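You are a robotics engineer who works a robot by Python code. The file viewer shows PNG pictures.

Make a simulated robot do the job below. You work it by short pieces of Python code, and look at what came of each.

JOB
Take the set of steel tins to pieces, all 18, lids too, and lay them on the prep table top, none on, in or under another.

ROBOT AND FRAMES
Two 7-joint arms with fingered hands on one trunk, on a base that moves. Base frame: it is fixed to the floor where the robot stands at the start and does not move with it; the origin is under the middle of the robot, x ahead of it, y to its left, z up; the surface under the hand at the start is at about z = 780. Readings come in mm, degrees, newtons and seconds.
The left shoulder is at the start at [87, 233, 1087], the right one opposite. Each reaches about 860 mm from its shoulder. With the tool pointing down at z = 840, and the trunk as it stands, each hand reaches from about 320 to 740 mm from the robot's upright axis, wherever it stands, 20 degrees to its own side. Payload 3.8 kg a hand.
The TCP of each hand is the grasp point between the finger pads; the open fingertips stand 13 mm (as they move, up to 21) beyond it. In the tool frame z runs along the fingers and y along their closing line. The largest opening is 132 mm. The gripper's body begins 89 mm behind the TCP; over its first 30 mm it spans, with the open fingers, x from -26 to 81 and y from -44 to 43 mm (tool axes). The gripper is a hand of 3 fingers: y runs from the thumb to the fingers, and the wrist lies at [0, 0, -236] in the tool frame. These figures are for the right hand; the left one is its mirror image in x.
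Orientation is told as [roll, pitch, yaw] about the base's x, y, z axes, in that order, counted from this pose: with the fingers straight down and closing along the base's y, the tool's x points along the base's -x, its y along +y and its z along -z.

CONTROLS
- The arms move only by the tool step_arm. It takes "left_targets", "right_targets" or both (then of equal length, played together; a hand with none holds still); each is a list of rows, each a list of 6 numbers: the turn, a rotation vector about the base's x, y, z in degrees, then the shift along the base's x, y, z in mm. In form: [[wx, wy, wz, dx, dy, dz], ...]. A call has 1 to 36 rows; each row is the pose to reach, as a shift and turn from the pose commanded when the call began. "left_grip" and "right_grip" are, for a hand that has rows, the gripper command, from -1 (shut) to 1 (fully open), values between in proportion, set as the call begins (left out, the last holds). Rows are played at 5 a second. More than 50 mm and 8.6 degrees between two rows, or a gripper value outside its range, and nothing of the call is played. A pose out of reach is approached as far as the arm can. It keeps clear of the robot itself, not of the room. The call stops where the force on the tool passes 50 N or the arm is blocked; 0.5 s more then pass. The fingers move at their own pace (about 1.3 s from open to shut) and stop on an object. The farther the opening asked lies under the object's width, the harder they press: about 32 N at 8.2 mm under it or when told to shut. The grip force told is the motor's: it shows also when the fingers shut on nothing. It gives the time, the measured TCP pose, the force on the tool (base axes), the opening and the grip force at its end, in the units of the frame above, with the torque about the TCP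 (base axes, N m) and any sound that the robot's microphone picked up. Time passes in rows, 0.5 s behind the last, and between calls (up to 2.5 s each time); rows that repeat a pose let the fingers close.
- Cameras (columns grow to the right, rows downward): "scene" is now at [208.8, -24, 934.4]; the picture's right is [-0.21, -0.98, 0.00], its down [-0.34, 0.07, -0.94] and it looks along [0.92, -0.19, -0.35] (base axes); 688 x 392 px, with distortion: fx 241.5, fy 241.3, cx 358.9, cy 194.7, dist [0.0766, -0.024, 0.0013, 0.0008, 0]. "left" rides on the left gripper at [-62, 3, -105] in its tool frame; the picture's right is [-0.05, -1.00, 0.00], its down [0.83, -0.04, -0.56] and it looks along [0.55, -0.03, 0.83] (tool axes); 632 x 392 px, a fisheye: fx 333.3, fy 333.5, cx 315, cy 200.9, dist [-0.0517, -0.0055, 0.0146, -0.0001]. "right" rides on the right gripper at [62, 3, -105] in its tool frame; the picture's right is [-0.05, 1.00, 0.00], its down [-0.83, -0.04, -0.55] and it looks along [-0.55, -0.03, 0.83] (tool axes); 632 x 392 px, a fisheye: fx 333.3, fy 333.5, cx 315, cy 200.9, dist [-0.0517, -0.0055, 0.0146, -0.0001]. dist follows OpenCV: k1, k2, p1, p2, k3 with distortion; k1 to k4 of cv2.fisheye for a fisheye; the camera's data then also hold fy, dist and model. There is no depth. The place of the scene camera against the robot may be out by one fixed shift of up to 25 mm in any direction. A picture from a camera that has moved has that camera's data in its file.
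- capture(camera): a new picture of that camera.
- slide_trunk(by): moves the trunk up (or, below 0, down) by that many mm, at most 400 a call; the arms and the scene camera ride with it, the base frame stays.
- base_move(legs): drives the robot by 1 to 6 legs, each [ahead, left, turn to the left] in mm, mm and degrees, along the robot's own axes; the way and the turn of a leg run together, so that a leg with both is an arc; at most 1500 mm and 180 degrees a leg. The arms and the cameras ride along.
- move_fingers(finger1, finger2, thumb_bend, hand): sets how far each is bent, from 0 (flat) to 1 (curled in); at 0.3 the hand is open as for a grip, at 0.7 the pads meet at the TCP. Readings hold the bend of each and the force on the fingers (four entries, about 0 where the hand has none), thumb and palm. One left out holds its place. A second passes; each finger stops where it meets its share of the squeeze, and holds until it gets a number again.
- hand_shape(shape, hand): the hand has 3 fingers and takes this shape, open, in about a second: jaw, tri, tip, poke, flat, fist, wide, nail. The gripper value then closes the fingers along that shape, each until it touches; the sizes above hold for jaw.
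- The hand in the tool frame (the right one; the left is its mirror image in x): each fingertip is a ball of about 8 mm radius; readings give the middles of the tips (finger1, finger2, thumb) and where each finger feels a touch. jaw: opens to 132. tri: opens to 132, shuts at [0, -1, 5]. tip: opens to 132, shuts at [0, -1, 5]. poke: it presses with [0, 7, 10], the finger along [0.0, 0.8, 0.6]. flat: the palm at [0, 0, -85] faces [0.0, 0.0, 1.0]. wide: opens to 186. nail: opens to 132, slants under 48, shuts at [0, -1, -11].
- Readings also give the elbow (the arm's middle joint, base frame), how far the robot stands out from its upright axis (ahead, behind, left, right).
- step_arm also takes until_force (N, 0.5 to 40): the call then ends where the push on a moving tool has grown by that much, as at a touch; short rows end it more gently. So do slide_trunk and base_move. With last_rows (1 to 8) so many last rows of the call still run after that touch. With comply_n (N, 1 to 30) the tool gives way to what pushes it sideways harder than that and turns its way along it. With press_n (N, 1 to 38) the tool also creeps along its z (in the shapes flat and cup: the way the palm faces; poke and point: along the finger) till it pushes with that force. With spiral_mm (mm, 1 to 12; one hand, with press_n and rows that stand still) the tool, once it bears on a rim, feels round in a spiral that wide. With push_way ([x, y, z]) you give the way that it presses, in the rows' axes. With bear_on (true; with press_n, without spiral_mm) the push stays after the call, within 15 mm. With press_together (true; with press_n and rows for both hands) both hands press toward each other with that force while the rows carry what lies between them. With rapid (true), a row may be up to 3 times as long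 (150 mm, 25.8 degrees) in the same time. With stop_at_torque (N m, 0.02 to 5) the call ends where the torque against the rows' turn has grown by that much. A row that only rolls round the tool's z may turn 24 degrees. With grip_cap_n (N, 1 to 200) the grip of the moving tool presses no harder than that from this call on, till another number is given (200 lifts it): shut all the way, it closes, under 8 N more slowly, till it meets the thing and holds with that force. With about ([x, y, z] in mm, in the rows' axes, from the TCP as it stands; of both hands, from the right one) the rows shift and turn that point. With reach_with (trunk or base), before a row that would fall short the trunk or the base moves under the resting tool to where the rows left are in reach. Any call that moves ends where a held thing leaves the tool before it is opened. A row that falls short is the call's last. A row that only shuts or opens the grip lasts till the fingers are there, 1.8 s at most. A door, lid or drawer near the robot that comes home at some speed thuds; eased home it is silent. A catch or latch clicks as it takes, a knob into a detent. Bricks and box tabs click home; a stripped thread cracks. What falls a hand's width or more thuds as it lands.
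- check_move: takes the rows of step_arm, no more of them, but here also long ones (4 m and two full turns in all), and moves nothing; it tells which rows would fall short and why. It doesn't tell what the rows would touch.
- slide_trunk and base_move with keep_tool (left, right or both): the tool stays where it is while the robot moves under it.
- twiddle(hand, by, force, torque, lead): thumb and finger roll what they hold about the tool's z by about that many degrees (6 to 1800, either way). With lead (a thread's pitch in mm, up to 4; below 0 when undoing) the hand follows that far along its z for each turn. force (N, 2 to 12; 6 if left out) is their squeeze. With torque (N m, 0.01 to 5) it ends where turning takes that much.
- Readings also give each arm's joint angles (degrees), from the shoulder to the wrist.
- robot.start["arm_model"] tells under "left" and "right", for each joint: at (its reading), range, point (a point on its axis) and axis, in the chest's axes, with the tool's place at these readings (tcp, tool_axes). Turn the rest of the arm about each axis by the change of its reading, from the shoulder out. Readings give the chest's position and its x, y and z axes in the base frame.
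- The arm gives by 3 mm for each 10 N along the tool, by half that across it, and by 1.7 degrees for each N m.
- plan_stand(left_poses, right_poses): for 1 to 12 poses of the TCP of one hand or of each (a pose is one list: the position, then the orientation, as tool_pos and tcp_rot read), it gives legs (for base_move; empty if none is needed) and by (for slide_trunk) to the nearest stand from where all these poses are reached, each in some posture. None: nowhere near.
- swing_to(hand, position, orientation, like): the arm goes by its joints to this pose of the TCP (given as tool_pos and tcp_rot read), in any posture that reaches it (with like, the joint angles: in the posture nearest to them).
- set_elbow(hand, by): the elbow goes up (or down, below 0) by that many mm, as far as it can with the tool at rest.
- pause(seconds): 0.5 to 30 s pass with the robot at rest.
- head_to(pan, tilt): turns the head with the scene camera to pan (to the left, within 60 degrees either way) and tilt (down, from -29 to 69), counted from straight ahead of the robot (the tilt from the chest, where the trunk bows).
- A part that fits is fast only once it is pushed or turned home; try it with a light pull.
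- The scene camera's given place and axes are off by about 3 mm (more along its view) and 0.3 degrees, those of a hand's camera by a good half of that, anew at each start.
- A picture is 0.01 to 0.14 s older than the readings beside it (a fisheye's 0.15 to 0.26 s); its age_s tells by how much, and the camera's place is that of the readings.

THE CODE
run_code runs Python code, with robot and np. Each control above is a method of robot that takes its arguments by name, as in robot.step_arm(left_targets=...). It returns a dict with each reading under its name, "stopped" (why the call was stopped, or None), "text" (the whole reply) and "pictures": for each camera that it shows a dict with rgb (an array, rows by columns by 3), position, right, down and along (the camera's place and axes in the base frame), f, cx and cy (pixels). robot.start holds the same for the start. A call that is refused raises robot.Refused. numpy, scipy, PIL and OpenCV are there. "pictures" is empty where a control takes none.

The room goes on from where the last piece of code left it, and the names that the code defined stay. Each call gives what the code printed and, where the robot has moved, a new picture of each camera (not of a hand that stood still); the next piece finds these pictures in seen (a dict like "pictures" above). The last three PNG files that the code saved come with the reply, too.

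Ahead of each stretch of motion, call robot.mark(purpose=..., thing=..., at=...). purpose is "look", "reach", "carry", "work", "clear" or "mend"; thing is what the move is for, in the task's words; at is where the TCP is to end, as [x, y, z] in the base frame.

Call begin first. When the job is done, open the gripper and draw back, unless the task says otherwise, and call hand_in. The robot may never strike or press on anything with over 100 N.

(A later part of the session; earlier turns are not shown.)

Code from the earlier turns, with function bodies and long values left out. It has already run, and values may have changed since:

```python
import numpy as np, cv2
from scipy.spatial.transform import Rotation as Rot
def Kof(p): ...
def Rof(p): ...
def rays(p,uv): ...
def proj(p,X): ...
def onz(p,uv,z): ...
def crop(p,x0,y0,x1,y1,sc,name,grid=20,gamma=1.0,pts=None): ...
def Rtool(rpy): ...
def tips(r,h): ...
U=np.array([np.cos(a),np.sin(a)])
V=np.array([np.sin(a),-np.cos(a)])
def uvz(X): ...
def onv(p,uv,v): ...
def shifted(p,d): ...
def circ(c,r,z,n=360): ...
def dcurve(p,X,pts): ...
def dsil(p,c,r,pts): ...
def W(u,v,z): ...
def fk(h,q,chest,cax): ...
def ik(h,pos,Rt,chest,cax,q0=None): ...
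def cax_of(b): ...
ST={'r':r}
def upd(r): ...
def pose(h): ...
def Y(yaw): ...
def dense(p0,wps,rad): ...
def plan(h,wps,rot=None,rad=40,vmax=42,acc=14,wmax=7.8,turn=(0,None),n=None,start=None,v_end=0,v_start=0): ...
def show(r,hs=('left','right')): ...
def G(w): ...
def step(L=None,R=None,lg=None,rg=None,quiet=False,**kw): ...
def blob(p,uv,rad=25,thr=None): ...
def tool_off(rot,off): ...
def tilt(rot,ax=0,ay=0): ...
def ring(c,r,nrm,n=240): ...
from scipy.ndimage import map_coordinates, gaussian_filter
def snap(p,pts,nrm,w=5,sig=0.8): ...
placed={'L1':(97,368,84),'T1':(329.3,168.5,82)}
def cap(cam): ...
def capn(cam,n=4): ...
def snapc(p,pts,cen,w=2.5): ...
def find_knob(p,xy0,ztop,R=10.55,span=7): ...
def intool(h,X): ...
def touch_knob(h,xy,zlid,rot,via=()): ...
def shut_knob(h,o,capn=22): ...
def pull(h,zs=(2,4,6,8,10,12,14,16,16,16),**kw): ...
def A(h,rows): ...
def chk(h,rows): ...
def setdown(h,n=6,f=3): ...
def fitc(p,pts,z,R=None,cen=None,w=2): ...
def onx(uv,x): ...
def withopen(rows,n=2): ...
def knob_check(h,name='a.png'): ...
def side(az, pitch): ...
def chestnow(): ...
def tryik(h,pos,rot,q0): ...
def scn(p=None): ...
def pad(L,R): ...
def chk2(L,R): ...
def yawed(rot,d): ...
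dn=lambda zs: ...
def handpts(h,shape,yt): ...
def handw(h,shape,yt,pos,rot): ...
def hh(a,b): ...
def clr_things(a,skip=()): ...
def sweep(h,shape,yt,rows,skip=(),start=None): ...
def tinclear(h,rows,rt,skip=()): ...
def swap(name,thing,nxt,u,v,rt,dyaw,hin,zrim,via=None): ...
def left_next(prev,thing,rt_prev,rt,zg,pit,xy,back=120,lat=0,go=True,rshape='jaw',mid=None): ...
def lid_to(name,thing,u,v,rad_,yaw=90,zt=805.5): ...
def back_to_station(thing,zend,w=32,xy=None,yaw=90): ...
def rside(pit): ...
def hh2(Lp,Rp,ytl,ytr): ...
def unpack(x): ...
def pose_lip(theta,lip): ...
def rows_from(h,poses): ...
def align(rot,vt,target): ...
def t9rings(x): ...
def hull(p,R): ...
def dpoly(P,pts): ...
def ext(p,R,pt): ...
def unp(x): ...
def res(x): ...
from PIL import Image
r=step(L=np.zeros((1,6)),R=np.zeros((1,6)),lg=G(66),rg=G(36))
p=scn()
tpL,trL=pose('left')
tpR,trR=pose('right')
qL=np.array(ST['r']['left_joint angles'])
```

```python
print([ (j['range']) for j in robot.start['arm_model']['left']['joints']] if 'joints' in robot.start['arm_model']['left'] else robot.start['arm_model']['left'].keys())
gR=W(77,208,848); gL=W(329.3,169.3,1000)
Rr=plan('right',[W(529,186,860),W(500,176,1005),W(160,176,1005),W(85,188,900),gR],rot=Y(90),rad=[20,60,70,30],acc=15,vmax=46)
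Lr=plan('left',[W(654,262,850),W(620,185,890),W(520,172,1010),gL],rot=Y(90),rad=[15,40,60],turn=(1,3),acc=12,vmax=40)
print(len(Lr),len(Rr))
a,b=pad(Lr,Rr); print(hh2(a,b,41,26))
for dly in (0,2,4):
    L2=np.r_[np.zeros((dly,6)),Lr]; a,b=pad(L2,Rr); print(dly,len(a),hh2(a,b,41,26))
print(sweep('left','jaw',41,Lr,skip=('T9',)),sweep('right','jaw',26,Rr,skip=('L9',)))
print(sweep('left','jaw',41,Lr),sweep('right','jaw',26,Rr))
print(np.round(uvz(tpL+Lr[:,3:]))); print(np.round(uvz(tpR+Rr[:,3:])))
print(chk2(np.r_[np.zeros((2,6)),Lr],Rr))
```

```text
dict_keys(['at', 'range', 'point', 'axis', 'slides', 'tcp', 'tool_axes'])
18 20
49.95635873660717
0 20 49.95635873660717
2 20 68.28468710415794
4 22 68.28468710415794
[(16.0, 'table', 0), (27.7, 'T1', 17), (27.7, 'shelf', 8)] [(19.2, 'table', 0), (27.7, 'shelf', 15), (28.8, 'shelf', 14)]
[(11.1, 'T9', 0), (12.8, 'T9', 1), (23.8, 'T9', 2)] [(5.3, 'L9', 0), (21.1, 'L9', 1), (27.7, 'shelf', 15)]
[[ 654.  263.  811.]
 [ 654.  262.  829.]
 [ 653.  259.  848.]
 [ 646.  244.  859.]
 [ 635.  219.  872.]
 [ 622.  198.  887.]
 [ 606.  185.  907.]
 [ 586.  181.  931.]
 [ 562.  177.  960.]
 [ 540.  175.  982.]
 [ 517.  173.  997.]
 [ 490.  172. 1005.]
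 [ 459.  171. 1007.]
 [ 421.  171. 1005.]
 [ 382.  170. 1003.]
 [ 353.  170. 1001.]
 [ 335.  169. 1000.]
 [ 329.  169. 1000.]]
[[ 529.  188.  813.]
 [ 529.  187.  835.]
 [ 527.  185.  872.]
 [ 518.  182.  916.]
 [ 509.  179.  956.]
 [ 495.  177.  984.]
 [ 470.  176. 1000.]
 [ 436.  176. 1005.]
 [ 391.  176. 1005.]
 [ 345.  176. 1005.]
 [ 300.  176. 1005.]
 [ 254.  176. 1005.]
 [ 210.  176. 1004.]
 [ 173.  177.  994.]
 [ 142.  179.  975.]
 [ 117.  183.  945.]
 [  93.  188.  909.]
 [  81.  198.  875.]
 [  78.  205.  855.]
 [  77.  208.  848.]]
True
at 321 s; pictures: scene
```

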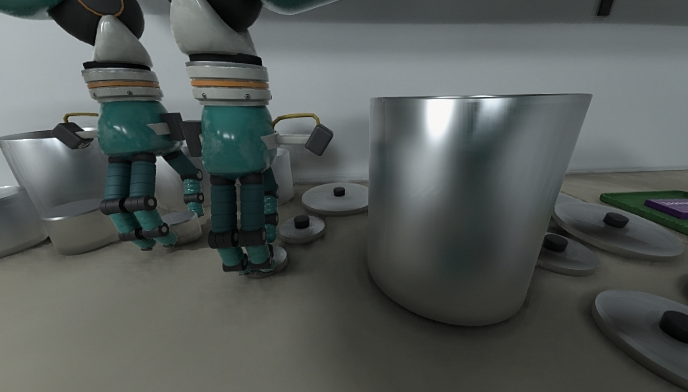

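```python
robot.mark(purpose='reach',thing='lid 4 (it leans on the largest lid) and the third tin',at=gR.tolist())
r=step(L=np.r_[np.zeros((2,6)),Lr],R=Rr,lg=G(66),rg=G(36))
pR=cap('right'); pL=cap('left')
Image.fromarray(pR['rgb']).resize((1264,784),Image.LANCZOS).save('a.png')
crop(pL,0,0,632,392,2,'b.png',gamma=0.8,grid=40,pts=np.r_[proj(pL,circ(W(329.3,169.3,0)[:2],82,959,60)),proj(pL,circ(W(329.3,169.3,0)[:2],74.6,942.5,60)),proj(pL,circ(W(329.3,169.3,0)[:2],67,926.5,60))])
```

```text
t 325.6 stopped None chest [348.8, 209.0, 1103.2] rob [318.8, 224.0, -25.1]
  left uvz [329.72 168.54 998.8 ] rot [0.4, 0.0, 64.9] F [0.8, -0.3, -0.4] M [0.02, 0.0, 0.03] w 65.1 gf 0.0 ff [0.1, 0.0, 0.0, 0.0, 0.1, 0.0] 
    q [136.5, 27.3, -85.4, 81.9, -64.9, 85.9, 82.1] elb [ 623.77  103.7  1246.4 ]
  right uvz [ 77.86 207.43 848.1 ] rot [0.0, 0.0, 65.0] F [0.5, 0.2, 0.2] M [0.01, 0.01, 0.0] w 35.7 gf 0.0 ff [0.1, 0.0, 0.0, 0.0, 0.0, 0.1] 
    q [98.1, 89.2, -82.1, 106.7, -83.7, 75.4, 39.1] elb [ -80.22  -34.09 1155.2 ]
  extra: ["left joints allow a turn about the tool's z of: [260.0, -120.0]", "right joints allow a turn about the tool's z of: [130.0, -210.0]"]
at 326 s; pictures: scene, right, left, a.png, b.png
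```

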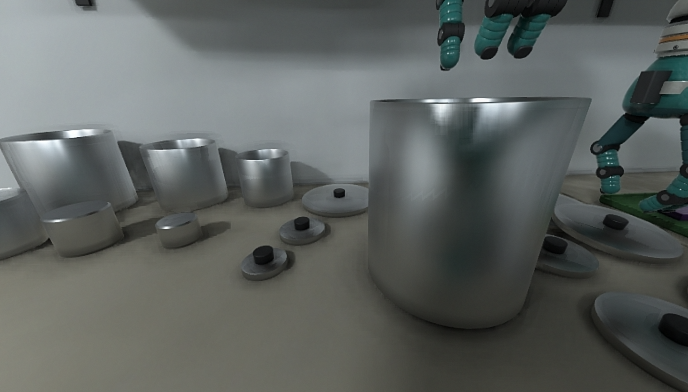

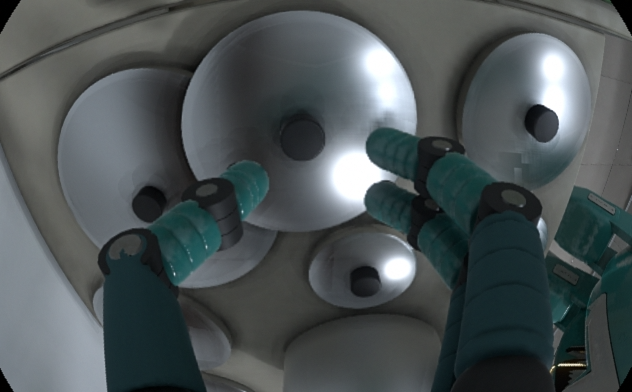

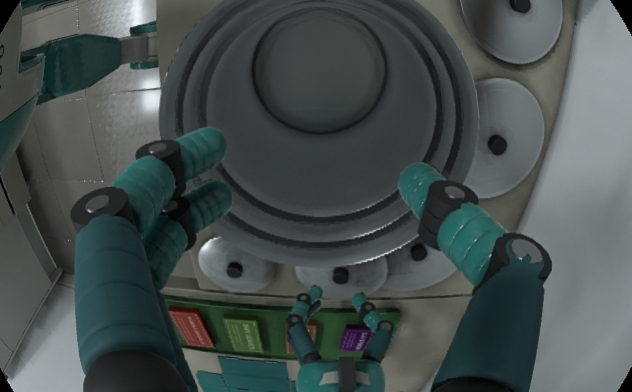

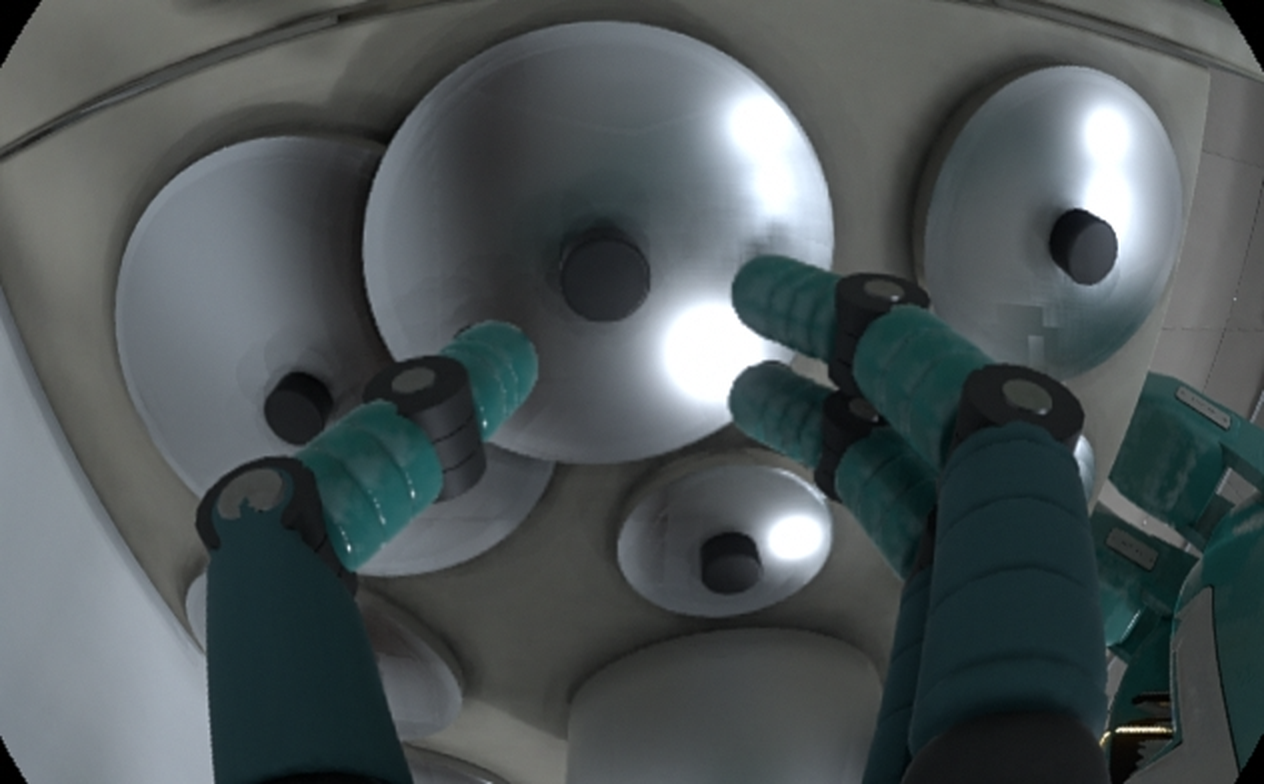

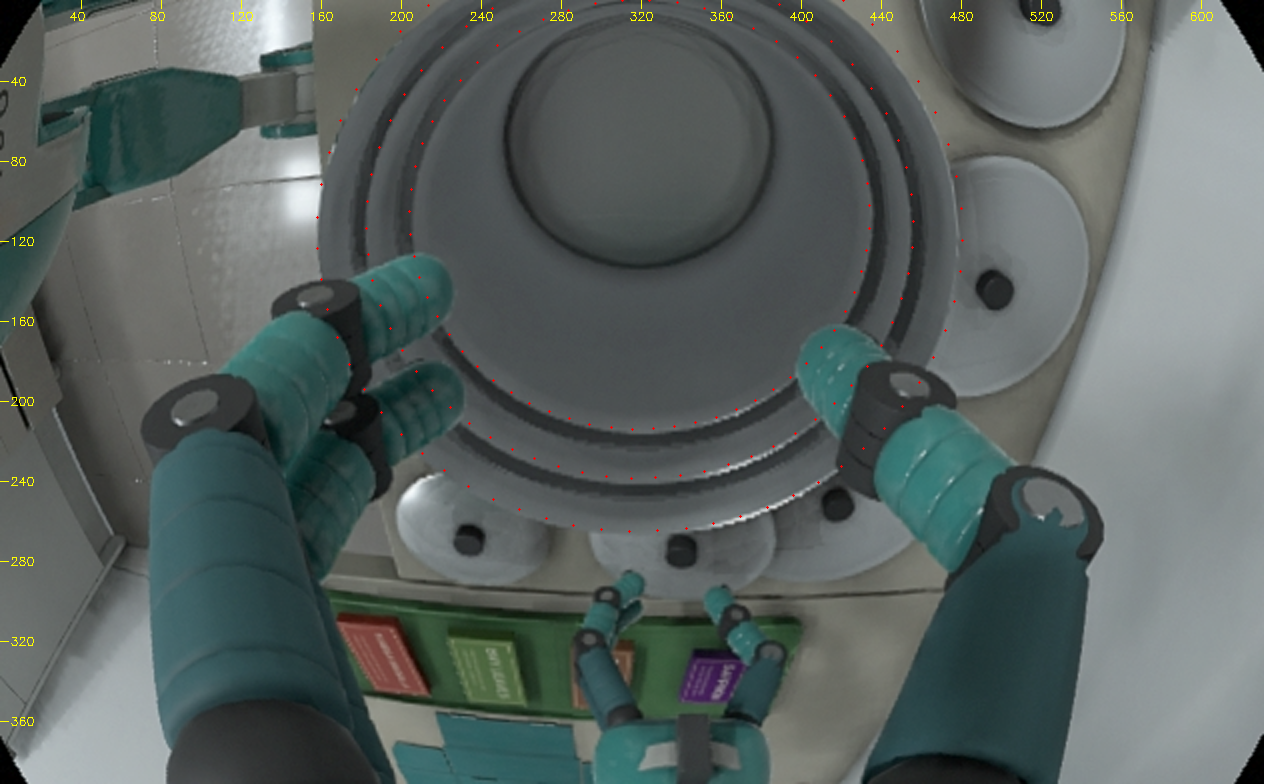

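```python
pS=scn()
def tri(obs):
    A_=np.zeros((3,3)); b=np.zeros(3)
    for p,px in obs:
        d=rays(p,[px])[0]; d/=np.linalg.norm(d); M_=np.eye(3)-np.outer(d,d); A_+=M_; b+=M_@p['position']
    return np.linalg.solve(A_,b)
crop(pR,260,100,350,180,10,'a.png',grid=10,gamma=0.6)
crop(pS,590,200,650,245,14,'b.png',grid=5,gamma=0.6)
crop(pL,320,255,360,295,16,'c.png',grid=5,gamma=0.6)
for z in (806,808,810,812):
    k,sc=find_knob(pR,W(77,210,0)[:2],z); print(z,uvz(np.r_[k,z]),sc,proj(pR,np.r_[k,z]),proj(pS,np.r_[k,z]),proj(pL,np.r_[k,z]))
```

```text
806 [[ 76.3  212.75 806.  ]] 0.19892853018633344 [[301.55 140.07]] [[617.67 221.02]] [[341.37 276.67]]
808 [[ 75.77 212.56 808.  ]] 0.199090058377934 [[301.75 140.68]] [[618.82 219.73]] [[341.25 278.05]]
810 [[ 74.97 212.27 810.  ]] 0.19928291521512465 [[302.12 140.78]] [[620.25 218.46]] [[341.04 279.57]]
812 [[ 74.17 211.98 812.  ]] 0.19922478417027784 [[302.5  140.87]] [[621.69 217.18]] [[340.83 281.1 ]]
at 326 s; pictures: a.png, b.png, c.png
```

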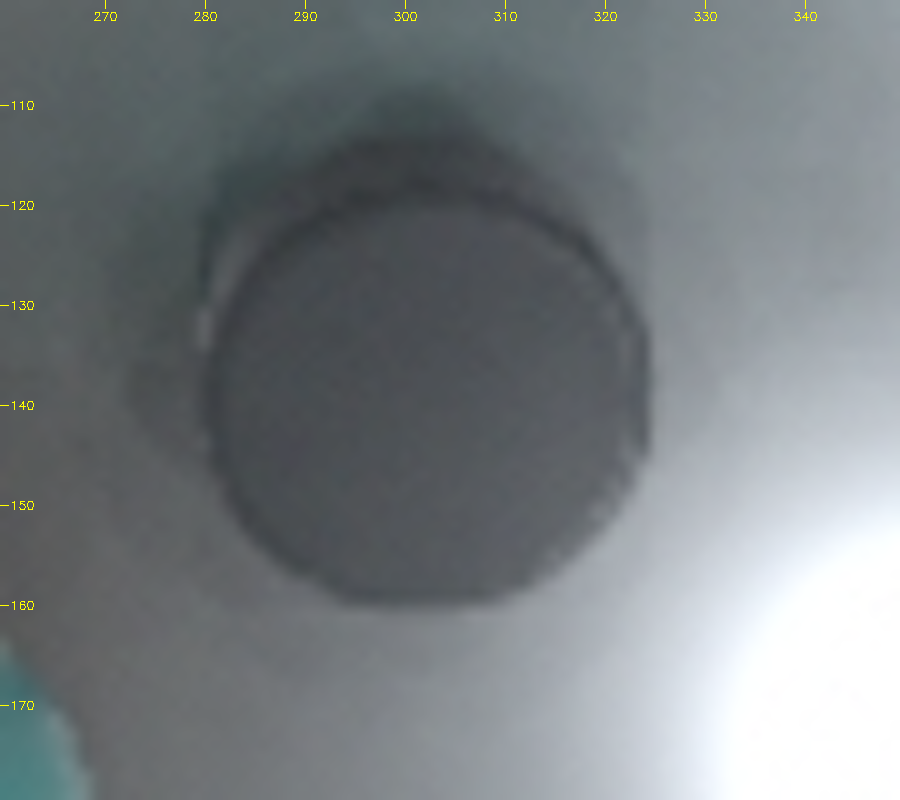

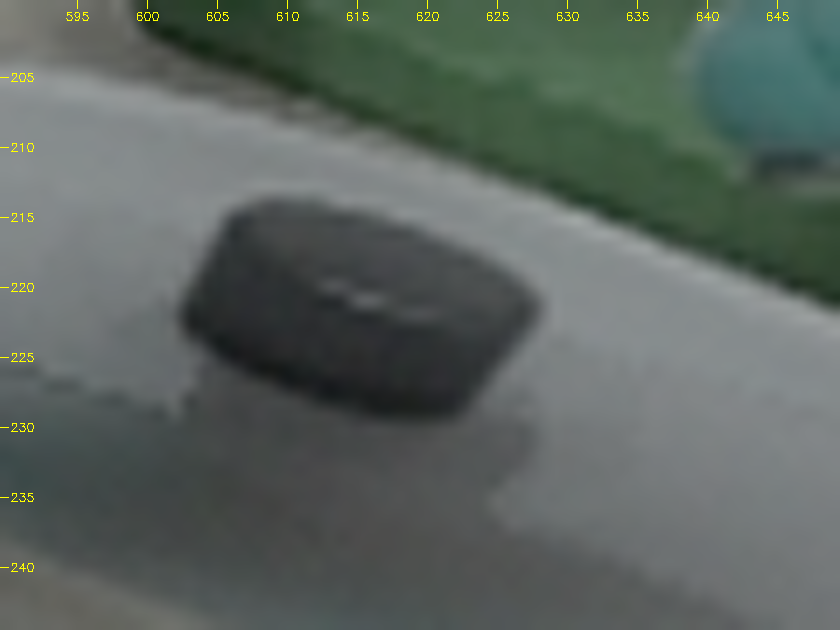

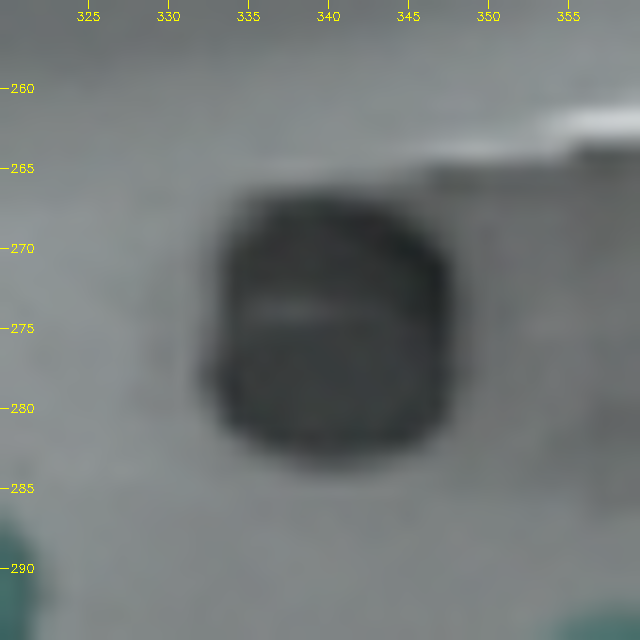

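```python
K4=tri([(pR,(302.3,139.7)),(pS,(617,218)),(pL,(340.3,278.5))]); print(uvz(K4))
t_=np.radians(5.5); dirn=np.r_[U*(-0.35)+V*(-0.94),0]; n4=dirn*np.sin(t_)+np.array([0,0,np.cos(t_)])
rot4=align(Y(90),np.array([0,0,1.]),-n4)
top=W(77.5,212.4,809); g4=top+n4*3+tool_off(rot4,[0,1,0])
Rr=plan('right',[g4+n4*20,g4+n4*5],rot=rot4,acc=8,rad=10)
gL=W(329.3,169.3,896)
Lr=plan('left',[gL],rot=Y(90),acc=9,vmax=30)
print(len(Lr),len(Rr),chk2(Lr,Rr))
robot.mark(purpose='reach',thing='third tin (from inside) and lid 4',at=gL.tolist())
r=step(L=Lr,R=Rr)
```

```text
[[ 75.96 212.6  809.1 ]]
7 4 True
t 327.2 stopped None chest [347.9, 210.7, 1107.2] rob [318.9, 223.9, -25.1]
  left uvz [329.34 169.38 896.8 ] rot [-0.1, 0.1, 64.9] F [2.2, -0.8, 1.0] M [0.02, 0.05, 0.01] w 65.1 gf 0.1 ff [0.1, 0.9, 0.0, 0.0, 0.0, 0.0] 
    q [127.9, 24.4, -91.8, 86.3, -73.1, 75.3, 85.6] elb [ 613.74  116.98 1197.3 ]
  right uvz [ 76.49 211.6  817.9 ] rot [-4.9, -1.9, 65.0] F [1.0, -0.6, -0.3] M [0.0, -0.01, 0.05] w 35.7 gf 0.0 ff [0.0, 0.1, 0.0, 0.1, 0.0, 0.0] 
    q [92.7, 90.0, -83.2, 108.7, -88.7, 65.2, 40.4] elb [ -90.8   -46.37 1154.4 ]
  extra: ["left joints allow a turn about the tool's z of: [260.0, -90.0]", "right joints allow a turn about the tool's z of: [130.0, -210.0]"]
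at 327 s; pictures: scene, right, left
```

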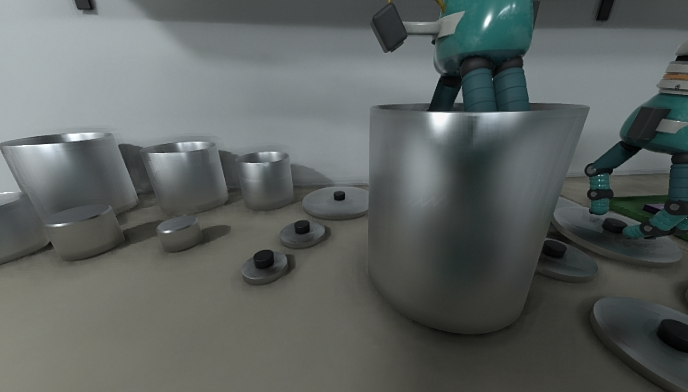

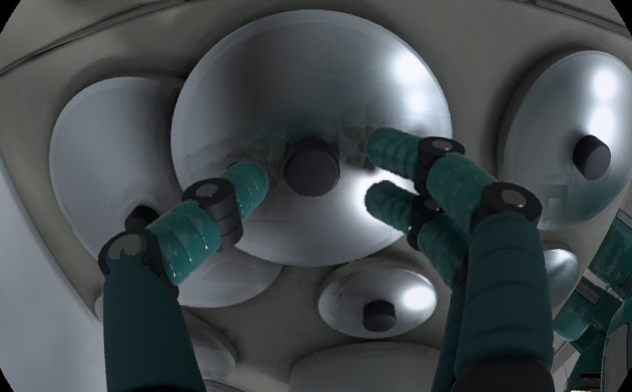

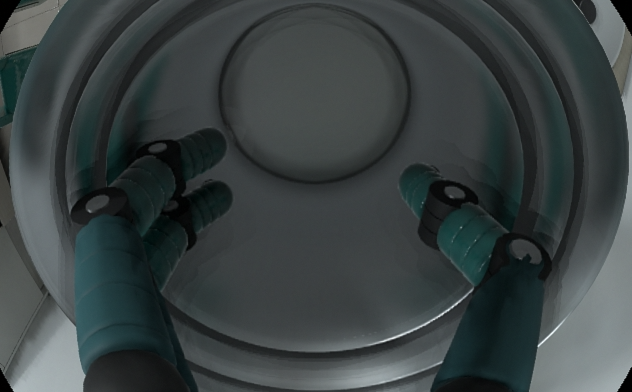

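```python
print(r['left_touch'],r['left_fingertips'],r['left_bend'],r['left_finger forces'])
pL=cap('left'); pR=cap('right')
crop(pL,0,0,632,392,2,'b.png',gamma=0.6,grid=40,pts=np.r_[proj(pL,circ(W(329.3,169.3,0)[:2],82,959,60)),proj(pL,circ(W(329.3,169.3,0)[:2],74.6,942.5,60)),proj(pL,circ(W(329.3,169.3,0)[:2],67,926.5,60)),proj(pL,circ(W(329.3,169.3,0)[:2],66,788,60))])
crop(pR,240,120,400,220,6,'a.png',grid=10,gamma=0.6)
```

```text
[None, [13.9, 63.4, -31.6], None] [[-11.4, 41.5, 6.2], [12.4, 39.4, 4.9], [-0.1, -41.8, 3.8]] [0.5, 0.5, 0.5] [0.1, 0.9, 0.0, 0.0, 0.0, 0.0]
at 327 s; pictures: b.png, a.png
```

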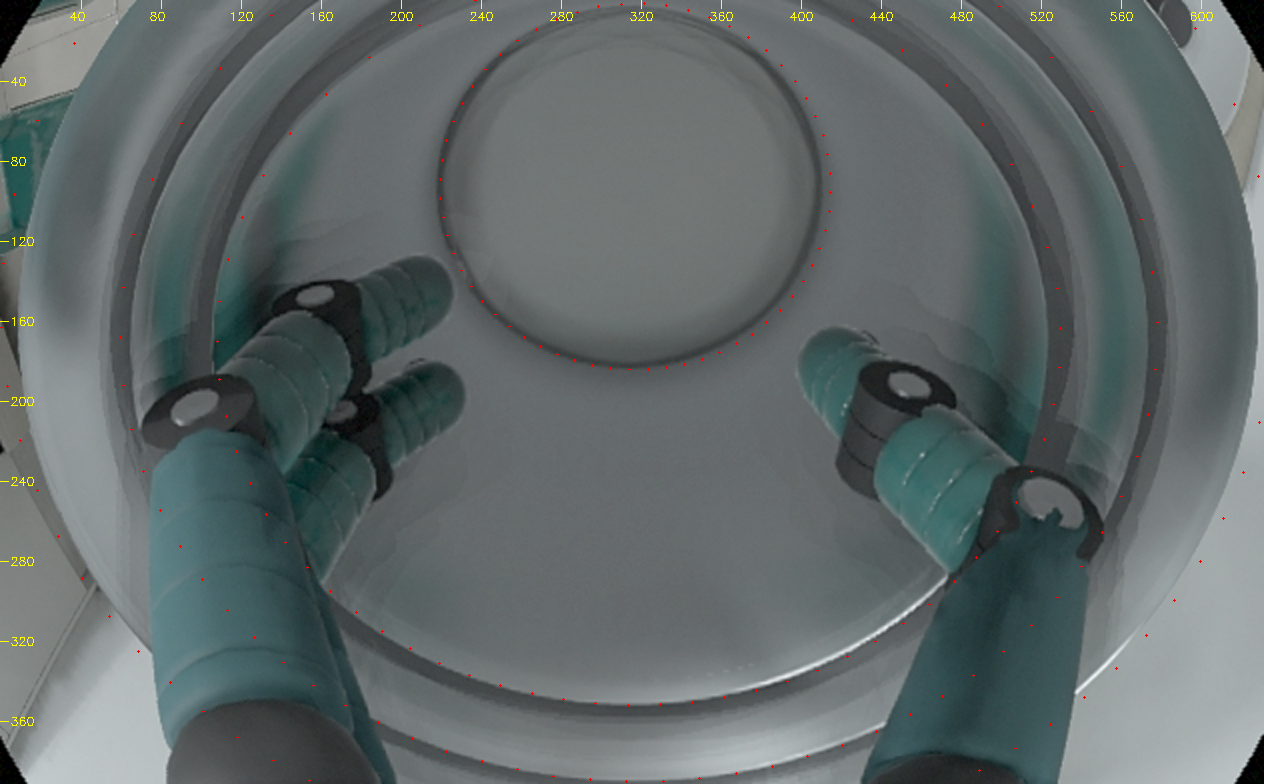

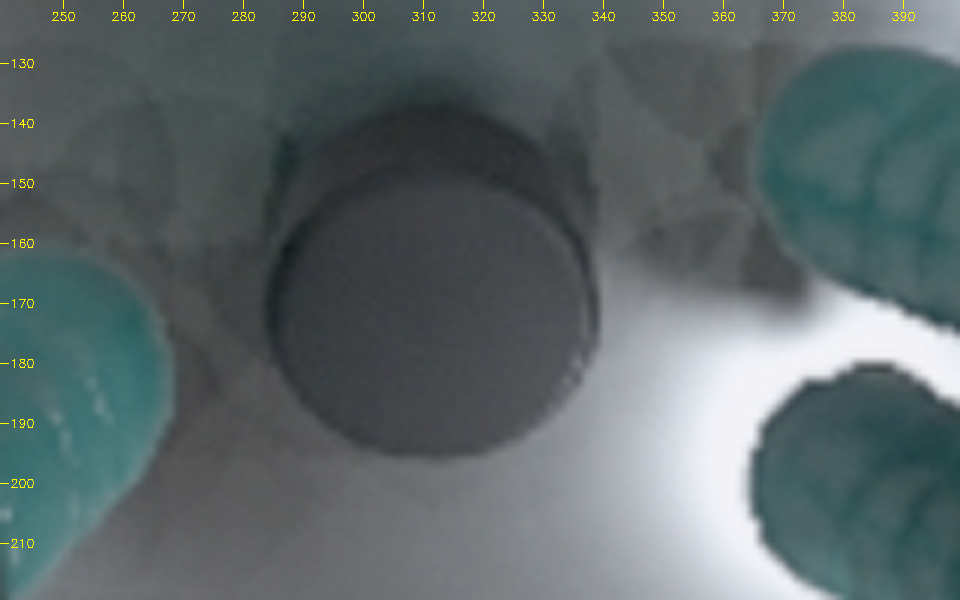

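```python
tp,tr=pose('right'); o=tool_off(tr,[-0.3,-1.3,0])
Rr=np.array([[0,0,0,*(o-n4*s)] for s in (2,4.5)])
Lr=np.array([[0,0,0,0,0,4],[0,0,0,0,0,7]],float)+np.r_[0,0,0,tool_off(pose('left')[1],[0,-0.6,0])]
r=step(L=Lr,R=Rr)
robot.mark(purpose='work',thing='third tin (spread grip from inside)',at=list(r['left_tool_pos']))
r=step(L=np.zeros((5,6)),lg=G(112),grip_cap_n=200)
print(r['left_touch'],r['left_fingertips'],r['left_bend'],r['right_touch'])
```

```text
t 327.9 stopped None chest [347.9, 210.7, 1107.2] rob [318.8, 223.9, -25.1]
  left uvz [328.73 169.01 903.1 ] rot [-0.2, 0.1, 65.0] F [0.2, 0.1, 0.5] M [0.01, -0.02, -0.01] w 65.4 gf 0.0 ff [0.1, 0.1, 0.0, 0.1, 0.0, 0.0] 
    q [128.5, 24.7, -91.4, 86.1, -72.6, 76.0, 85.4] elb [ 617.64  120.13 1205.1 ]
  right uvz [ 76.79 212.23 813.  ] rot [-4.9, -1.9, 65.1] F [0.0, 0.1, -0.6] M [0.01, 0.02, 0.01] w 35.7 gf 0.0 ff [0.1, 0.0, 0.0, 0.0, 0.0, 0.0] 
    q [92.3, 89.4, -83.3, 108.1, -89.0, 64.8, 40.3] elb [ -84.98  -43.57 1148.5 ]
  extra: ["left joints allow a turn about the tool's z of: [260.0, -90.0]", "right joints allow a turn about the tool's z of: [130.0, -210.0]"]
t 333.9 stopped None chest [347.8, 210.7, 1107.2] rob [318.8, 223.9, -25.1]
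  left uvz [329.15 171.57 905.  ] rot [-1.1, 0.1, 65.0] F [1.8, 0.0, 3.6] M [-0.26, -0.46, 0.03] w 99.4 gf 0.1 ff [37.4, 36.5, 0.0, 0.1, 70.1, 0.0] 
    q [128.9, 24.8, -91.6, 86.7, -73.4, 75.6, 86.1] elb [ 617.02  116.45 1206.  ]
  extra: ["left joints allow a turn about the tool's z of: [260.0, -90.0]"]
Traceback (most recent call last):
  File "code119", line 8, in <module>
    print(r['left_touch'],r['left_fingertips'],r['left_bend'],r['right_touch'])
                                                              ~^^^^^^^^^^^^^^^
KeyError: 'right_touch'
at 334 s; pictures: scene, right, left
```

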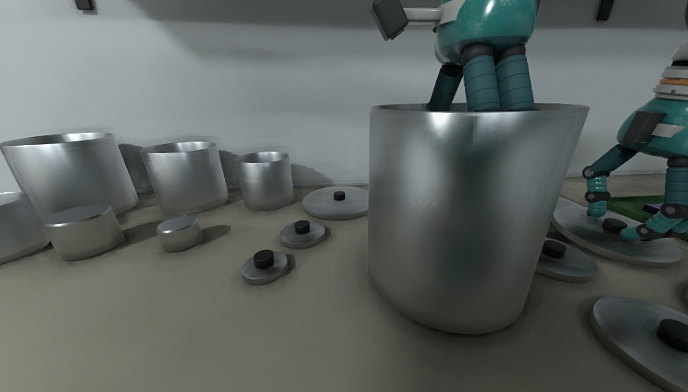

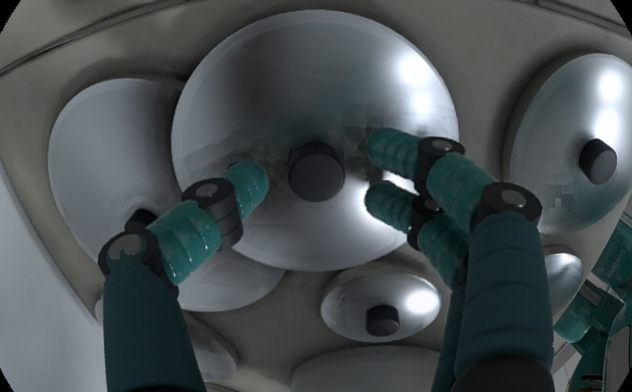

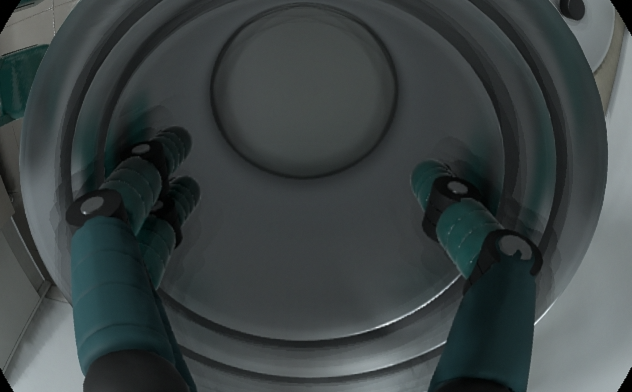

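```python
print(r['left_touch'],r['left_fingertips'],r['left_bend'])
r=step(L=np.zeros((1,6)),lg=G(97))
print(r['left_touch'],r['left_fingertips'],r['left_bend'])
```

```text
[[-13.5, 67.1, -17.4], [13.9, 66.5, -17.6], [-0.3, -61.1, -23.1]] [[-12.6, 55.6, 8.0], [12.2, 55.3, 7.5], [-0.3, -48.1, 8.5]] [0.4, 0.41, 0.54]
t 336.7 stopped None chest [347.7, 210.8, 1107.2] rob [318.8, 224.0, -25.1]
  left uvz [329.43 169.34 904.3 ] rot [-0.7, 0.1, 65.0] F [-1.2, 0.1, 2.1] M [-0.08, -0.19, 0.0] w 87.5 gf 3.9 ff [5.7, 6.2, 0.0, 0.0, 12.0, 0.1] 
    q [128.7, 24.8, -91.5, 86.5, -73.0, 75.8, 85.8] elb [ 619.66  119.74 1204.2 ]
  extra: ["left joints allow a turn about the tool's z of: [260.0, -90.0]"]
[[-14.5, 65.8, -22.5], [14.9, 66.0, -25.1], [-0.5, -61.4, -24.4]] [[-11.2, 50.4, 6.7], [12.4, 49.0, 7.2], [-0.1, -45.7, 4.4]] [0.44, 0.45, 0.45]
at 337 s; pictures: scene, left
```

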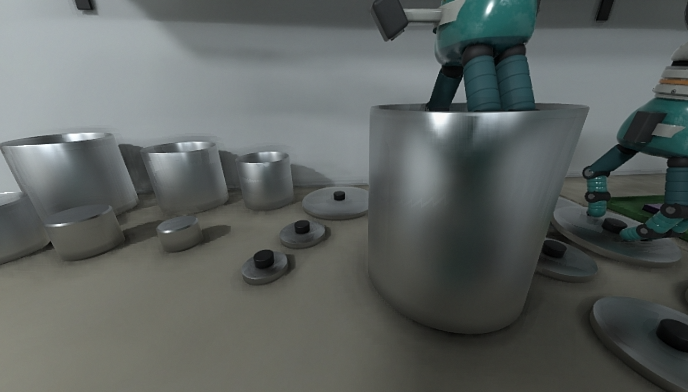

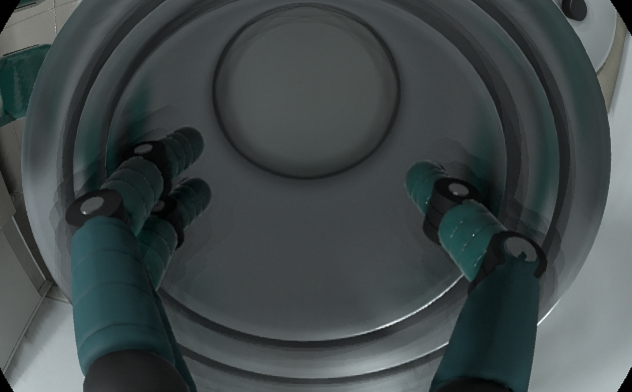

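```python
r=step(L=np.zeros((1,6)),lg=G(103))
print(r['left_touch'],r['left_fingertips'],r['left_bend'])
ff=r['left_finger forces']
if 22<ff[4]<55:
    robot.mark(purpose='carry',thing='third tin',at=W(329.3,169.3,1110).tolist())
    r=pull('left',zs=(3,7,12,15,15,15)); print(r['left_touch']); print(r['text'][-400:])
```

```text
t 342.2 stopped None chest [348.0, 210.6, 1107.2] rob [318.8, 223.9, -25.1]
  left uvz [328.68 170.57 904.2 ] rot [-1.3, 0.1, 65.1] F [2.0, -1.3, 2.2] M [-0.24, -0.52, -0.01] w 90.7 gf 0.0 ff [33.7, 36.2, 0.0, 0.0, 65.1, 0.0] 
    q [128.9, 24.8, -91.6, 86.8, -73.5, 75.5, 86.2] elb [ 616.19  117.27 1202.6 ]
  extra: ["left joints allow a turn about the tool's z of: [260.0, -90.0]"]
[[-12.8, 68.2, -23.2], [14.1, 67.1, -23.3], [-0.9, -59.9, -22.8]] [[-11.7, 55.8, 7.2], [11.6, 53.7, 7.2], [0.7, -44.9, 5.7]] [0.41, 0.41, 0.52]
at 342 s; pictures: scene, left
```

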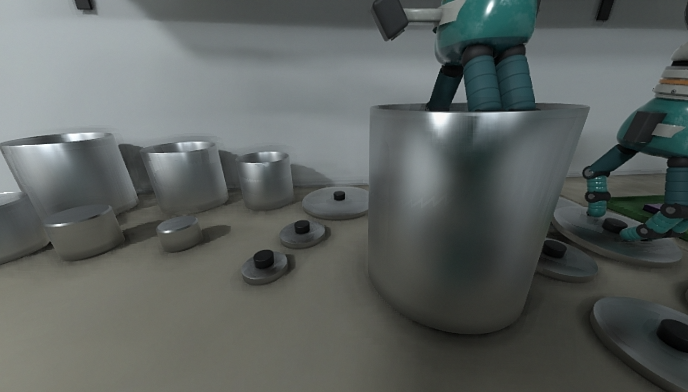

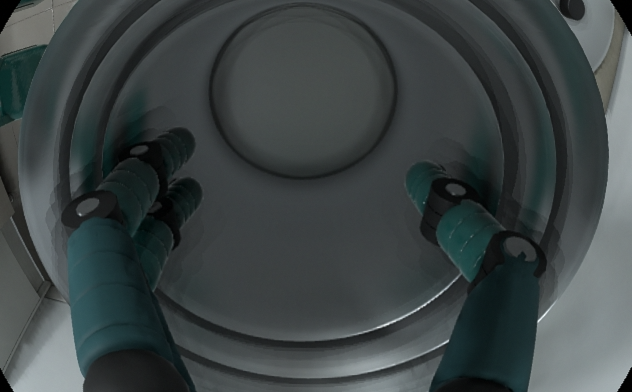

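```python
robot.mark(purpose='carry',thing='third tin',at=W(329.3,173,1110).tolist())
rows=np.array([np.r_[np.r_[U,0]*(-1.2*f_),np.r_[V*4.2*f_,z]] for f_,z in ((.5,3),(1,8),(1,14),(1,20),(1,22),(1,22),(1,22))])
r=step(L=rows); print(r['left_touch'],r['left_fingertips']); print(r['text'][-300:])
```

```text
t 344.2 stopped None chest [348.0, 210.6, 1107.2] rob [318.8, 223.9, -25.1]
  left uvz [328.29 173.52 925.5 ] rot [-1.4, 0.2, 64.9] F [-1.3, 0.3, -2.0] M [-0.05, -0.06, 0.0] w 90.7 gf 0.1 ff [33.1, 35.5, 0.0, 0.1, 63.7, 0.0] 
    q [130.4, 25.4, -90.3, 86.0, -72.0, 77.5, 85.3] elb [ 619.26  114.85 1214.4 ]
  extra: ["left joints allow a turn about the tool's z of: [260.0, -90.0]"]
[[-12.2, 69.4, -22.0], [14.6, 68.1, -22.2], [0.4, -59.4, -22.7]] [[-11.5, 55.7, 6.0], [12.5, 56.6, 7.7], [-0.7, -43.1, 5.9]]
60.0, -90.0]
trunk travel left (down, up): [-406.0, 76.0]
robot x, y, heading: [318.8, 223.9, -25.1]
stands out: [548.0, 280.0, 301.0, 595.0]
chest position: [348.0, 210.6, 1107.2]
chest axes: [[0.8328, -0.3918, -0.3911], [0.4257, 0.9049, 0.0], [0.3539, -0.1665, 0.9203]]
head pan, tilt: [-5.0, 22.1]
at 344 s; pictures: scene, left
```

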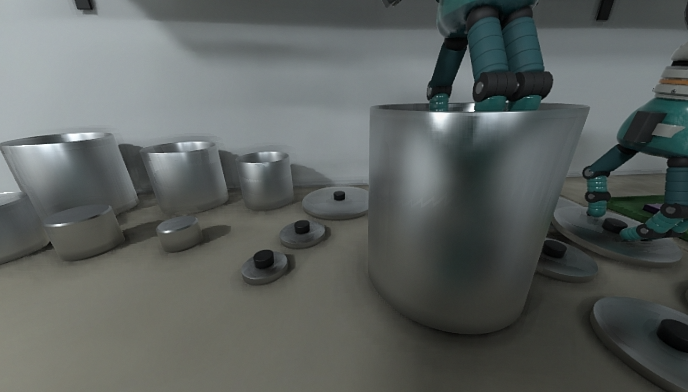

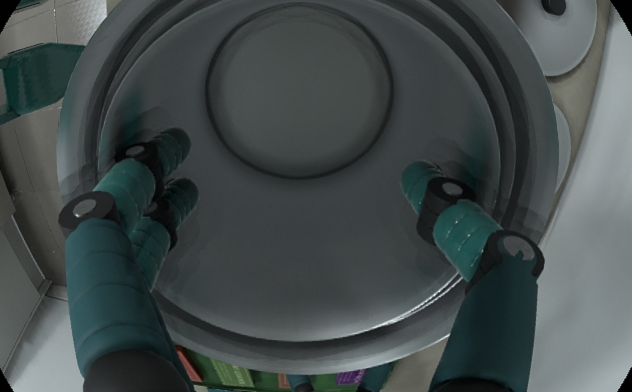

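```python
pL=cap('left')
crop(pL,0,0,632,392,2,'b.png',gamma=0.6,grid=20,pts=np.r_[proj(pL,circ(W(329.3,169.3,0)[:2],82,959,60)),proj(pL,circ(W(329.3,169.3,0)[:2],74.6,942.5,60))])
t=np.radians(np.arange(0,360,15))
def ell(cx,cy,a,b): return np.c_[cx+a*np.cos(t),cy+b*np.sin(t)]
g=cv2.GaussianBlur(pL['rgb'].astype(np.float32).mean(2),(0,0),1.0)
def darkring(g,cx,cy,a,b,w=6):
    out=[]
    for c_,s_ in zip(np.cos(t),np.sin(t)):
        k=np.linspace(-w,w,8*w+1); X=cx+(a+k)*c_; Y_=cy+(b+k)*s_
        val=map_coordinates(g,[Y_,X],order=1,mode='nearest'); i=val.argmin()
        if 0<i<len(k)-1 and Y_[i]>1: out.append((X[i],Y_[i]))
    return np.array(out)
q=darkring(g,299.5,90,92,87); print(len(q))
fl=fitc(pL,q,808,w=0); fl2=fitc(pL,q,808,R=64.5,w=0)
```

```text
14
  uvz [328.55 159.09 808.  ] R 64.0 res 0.43
  uvz [328.09 159.03 806.35] R 64.5 res 0.43
at 346 s; pictures: b.png
```

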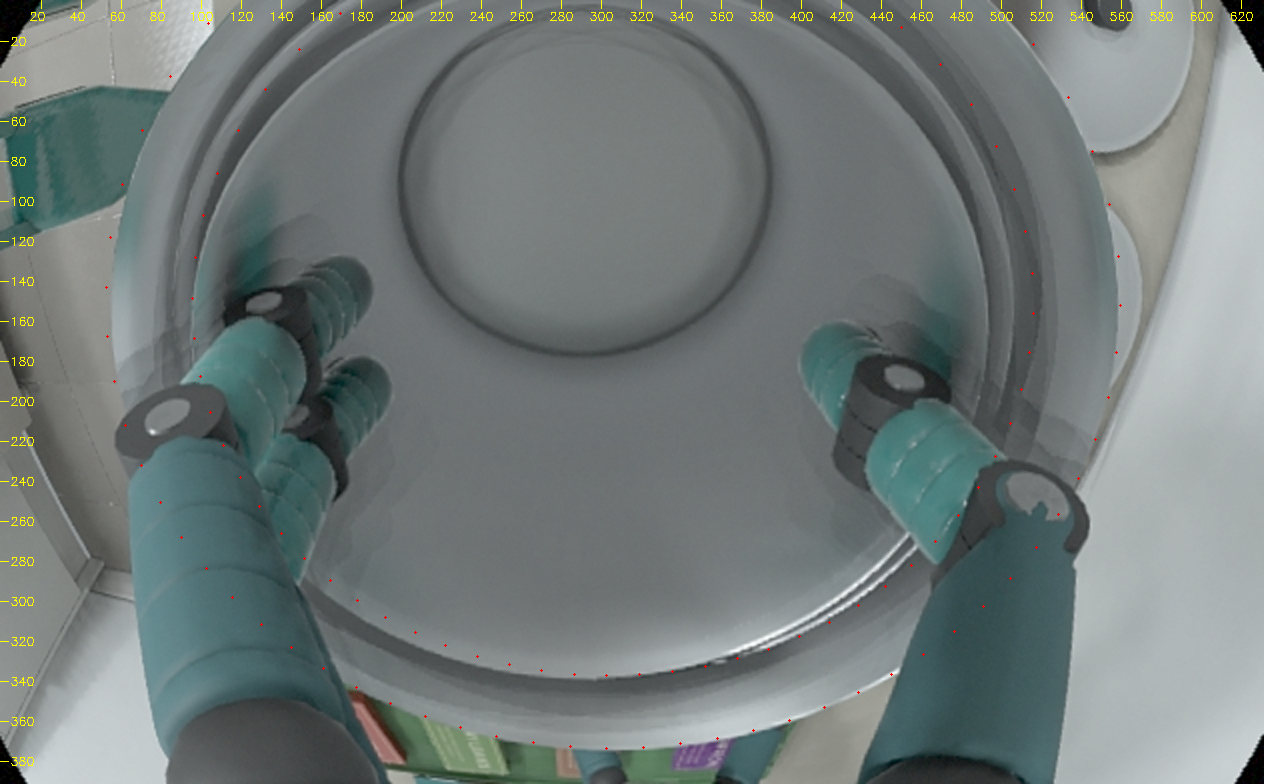

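```python
pL=cap('left')
g=cv2.GaussianBlur(pL['rgb'].astype(np.float32).mean(2),(0,0),1.0)
q=darkring(g,291,90,92,87,w=8); print(len(q))
fl=fitc(pL,q,808,w=0); fl2=fitc(pL,q,808,R=64.5,w=0)
crop(pL,0,0,632,392,2,'b.png',gamma=0.6,grid=20,pts=np.r_[q,proj(pL,circ(W(328.5,165,0)[:2],66,948,60)),proj(pL,circ(W(329.3,169.3,0)[:2],82,959,60))])
```

```text
24
  uvz [328.52 158.95 808.  ] R 64.3 res 0.44
  uvz [328.29 158.92 807.16] R 64.5 res 0.44
at 348 s; pictures: b.png
```

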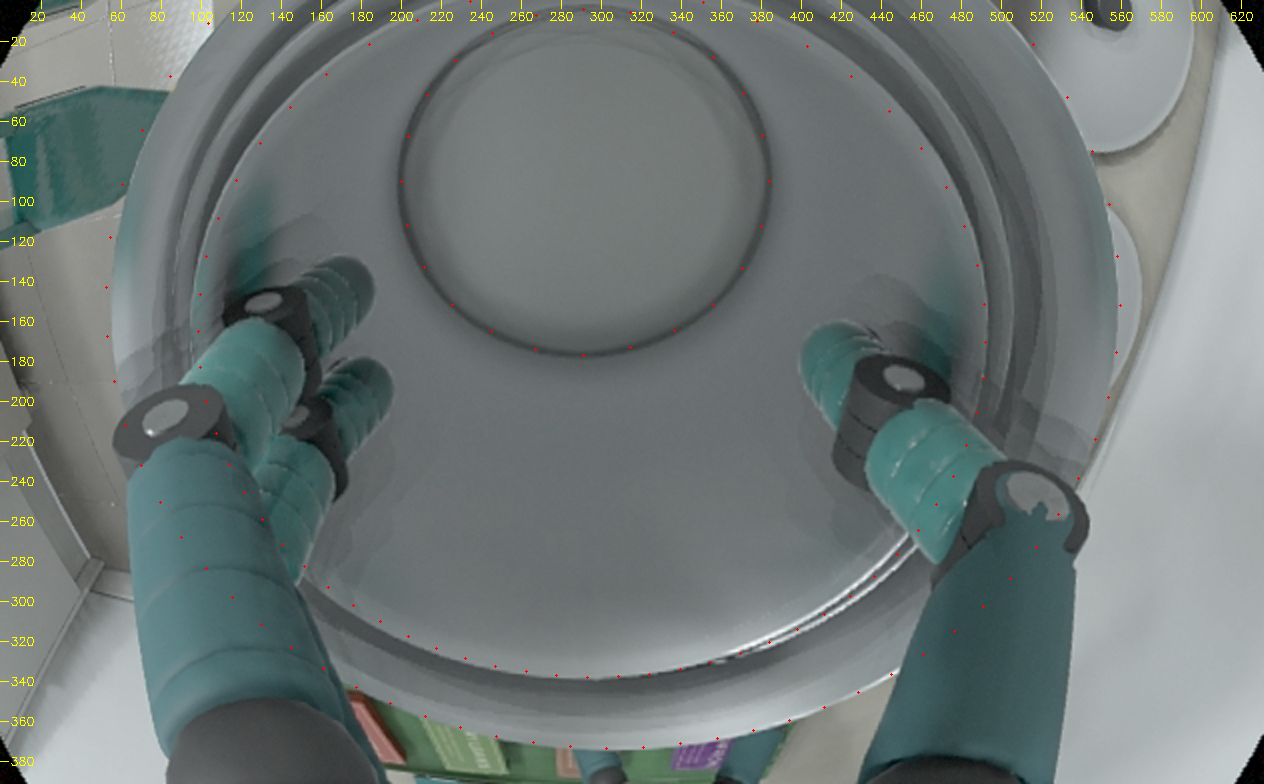

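```python
tp,tr=pose('left')
rot3=Rot.from_rotvec(np.radians(-2.2)*np.r_[U,0])*tr
u0,v0,z0=uvz(tp)[0]
g3=W(852,132,901)
rows=plan('left',[W(u0+.5,v0+4,z0+25),W(u0+.5,v0+4,1135),W(560,160,1120),W(852,132,1020),g3+[0,0,45],g3+[0,0,9]],rot=rot3,rad=[10,35,120,90,15],turn=(0,1),acc=10,vmax=38)
q=uvz(tp+rows[:,3:]); print(len(rows)); 
gap=np.hypot(q[:,0]-329.3,q[:,1]-10-169.3)
for a,b in zip(q,gap): print(np.round(a),round(b,1),round(a[2]-121-959))
print(sweep('left','jaw',60,rows,skip=('T1',)),chk('left',rows))
```

```text
29
[328. 174. 930.] 5.1 -150
[329. 176. 944.] 2.9 -136
[329. 178. 968.] 1.9 -112
[ 329.  178. 1002.] 1.9 -78
[ 329.  178. 1039.] 1.9 -41
[ 329.  178. 1075.] 1.9 -5
[ 329.  178. 1104.] 1.8 24
[ 335.  177. 1122.] 5.9 42
[ 349.  176. 1132.] 19.6 52
[ 372.  174. 1132.] 42.9 52
[ 405.  172. 1130.] 75.9 50
[ 442.  169. 1128.] 113.0 48
[ 479.  166. 1125.] 150.0 45
[ 516.  163. 1120.] 187.0 40
[ 552.  160. 1114.] 223.6 34
[ 588.  157. 1106.] 260.0 26
[ 624.  154. 1097.] 296.0 17
[ 660.  150. 1086.] 331.6 6
[ 695.  147. 1074.] 366.9 -6
[ 730.  144. 1062.] 402.1 -18
[ 765.  140. 1050.] 437.3 -30
[ 799.  137. 1036.] 472.0 -44
[ 830.  134. 1019.] 502.3 -61
[ 847.  132. 1000.] 520.1 -80
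[852. 132. 980.] 524.8 -100
[852. 132. 953.] 524.8 -127
[852. 132. 929.] 524.8 -151
[852. 132. 915.] 524.8 -165
[852. 132. 910.] 524.8 -170
[(23.5, 'shelf', 8), (24.7, 'shelf', 9), (27.9, 'shelf', 7)] True
at 350 s; pictures: scene
```

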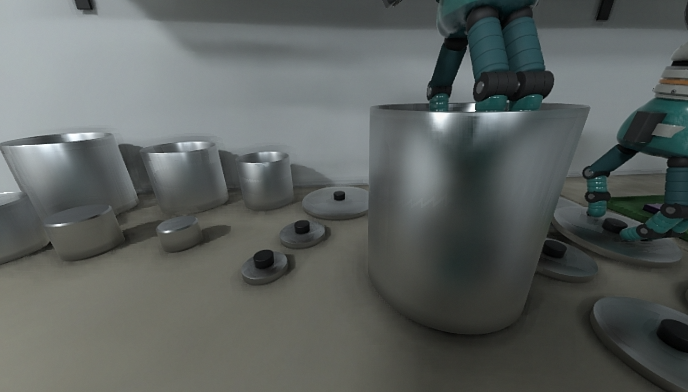

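```python
robot.mark(purpose='carry',thing='third tin',at=g3.tolist())
r=step(L=rows); print(r.get('left_touch'),r['left_fingertips'])
pL=cap('left')
g=cv2.GaussianBlur(pL['rgb'].astype(np.float32).mean(2),(0,0),1.0)
q=darkring(g,291,90,92,87,w=8); print(len(q))
fl2=fitc(pL,q,792,R=64.5,w=0)
```

```text
t 356.8 stopped None chest [347.2, 210.5, 1108.0] rob [318.8, 223.9, -25.1]
  left uvz [852.82 131.61 908.8 ] rot [-3.6, 0.3, 64.9] F [-0.4, 0.9, -3.1] M [-0.03, -0.03, 0.04] w 87.2 gf 0.1 ff [28.7, 30.5, 0.0, 0.1, 55.4, 0.1] 
    q [107.0, 111.5, -89.9, 119.8, -80.0, 74.1, 30.6] elb [ 975.25 -149.13 1202.6 ]
  extra: ["left joints allow a turn about the tool's z of: [200.0, -140.0]"]
[[-12.5, 71.0, -24.9], [14.4, 71.0, -26.0], [-0.5, -56.0, -16.6]] [[-12.3, 59.6, 5.6], [11.7, 59.9, 6.9], [0.0, -42.3, 6.4]]
17
  uvz [852.79 116.28 788.54] R 64.5 res 0.52
at 357 s; pictures: scene, left
```

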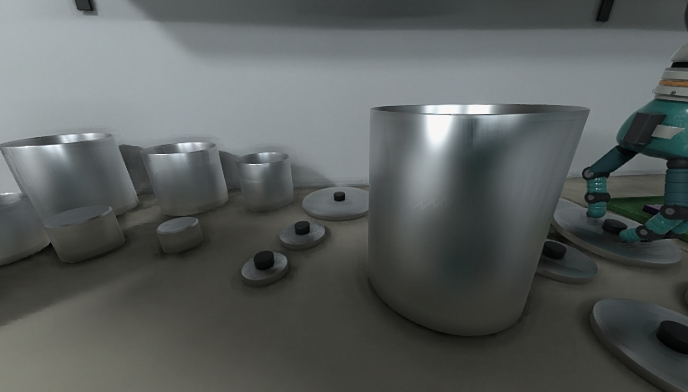

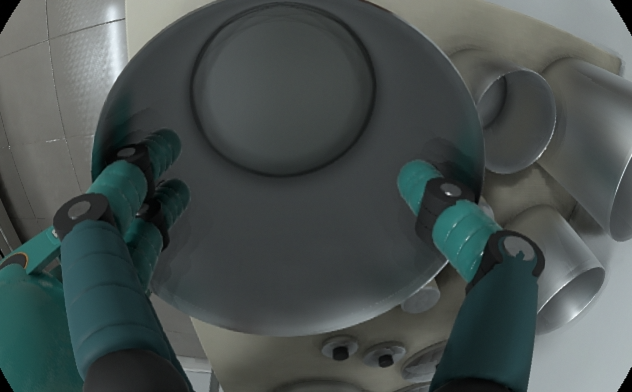

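```python
rows=np.array([np.r_[np.r_[U,0]*(-1.2*min(1,k/2)),0,0,-2.5*k] for k in range(1,7)])
r=step(L=rows,until_force=4); print(r.get('left_touch'))
```

```text
t 360.6 stopped stopped in row 6 (left hand): the force on the tool changed by as much as was asked; the commanded pose now lies on the row's line, as far along as the tool got chest [346.9, 210.5, 1108.0] rob [318.9, 223.9, -25.1]
  left uvz [853.52 134.05 901.  ] rot [-5.3, 0.1, 64.9] F [0.2, 0.3, 1.4] M [-0.09, -0.1, 0.02] w 86.3 gf 0.0 ff [26.3, 31.2, 0.0, 0.0, 55.5, 0.0] 
    q [105.8, 112.3, -90.2, 121.2, -81.9, 71.4, 31.4] elb [ 976.47 -152.9  1205.9 ]
  extra: ["left joints allow a turn about the tool's z of: [200.0, -140.0]", "stopped in row 6 (left hand): the force on the tool changed by as much as was asked; the commanded pose now lies on the row's line, as far along as the tool got"]
[[-13.4, 71.6, -24.8], [14.0, 70.7, -26.8], [-0.5, -55.6, -15.8]]
at 361 s; pictures: scene, left
```

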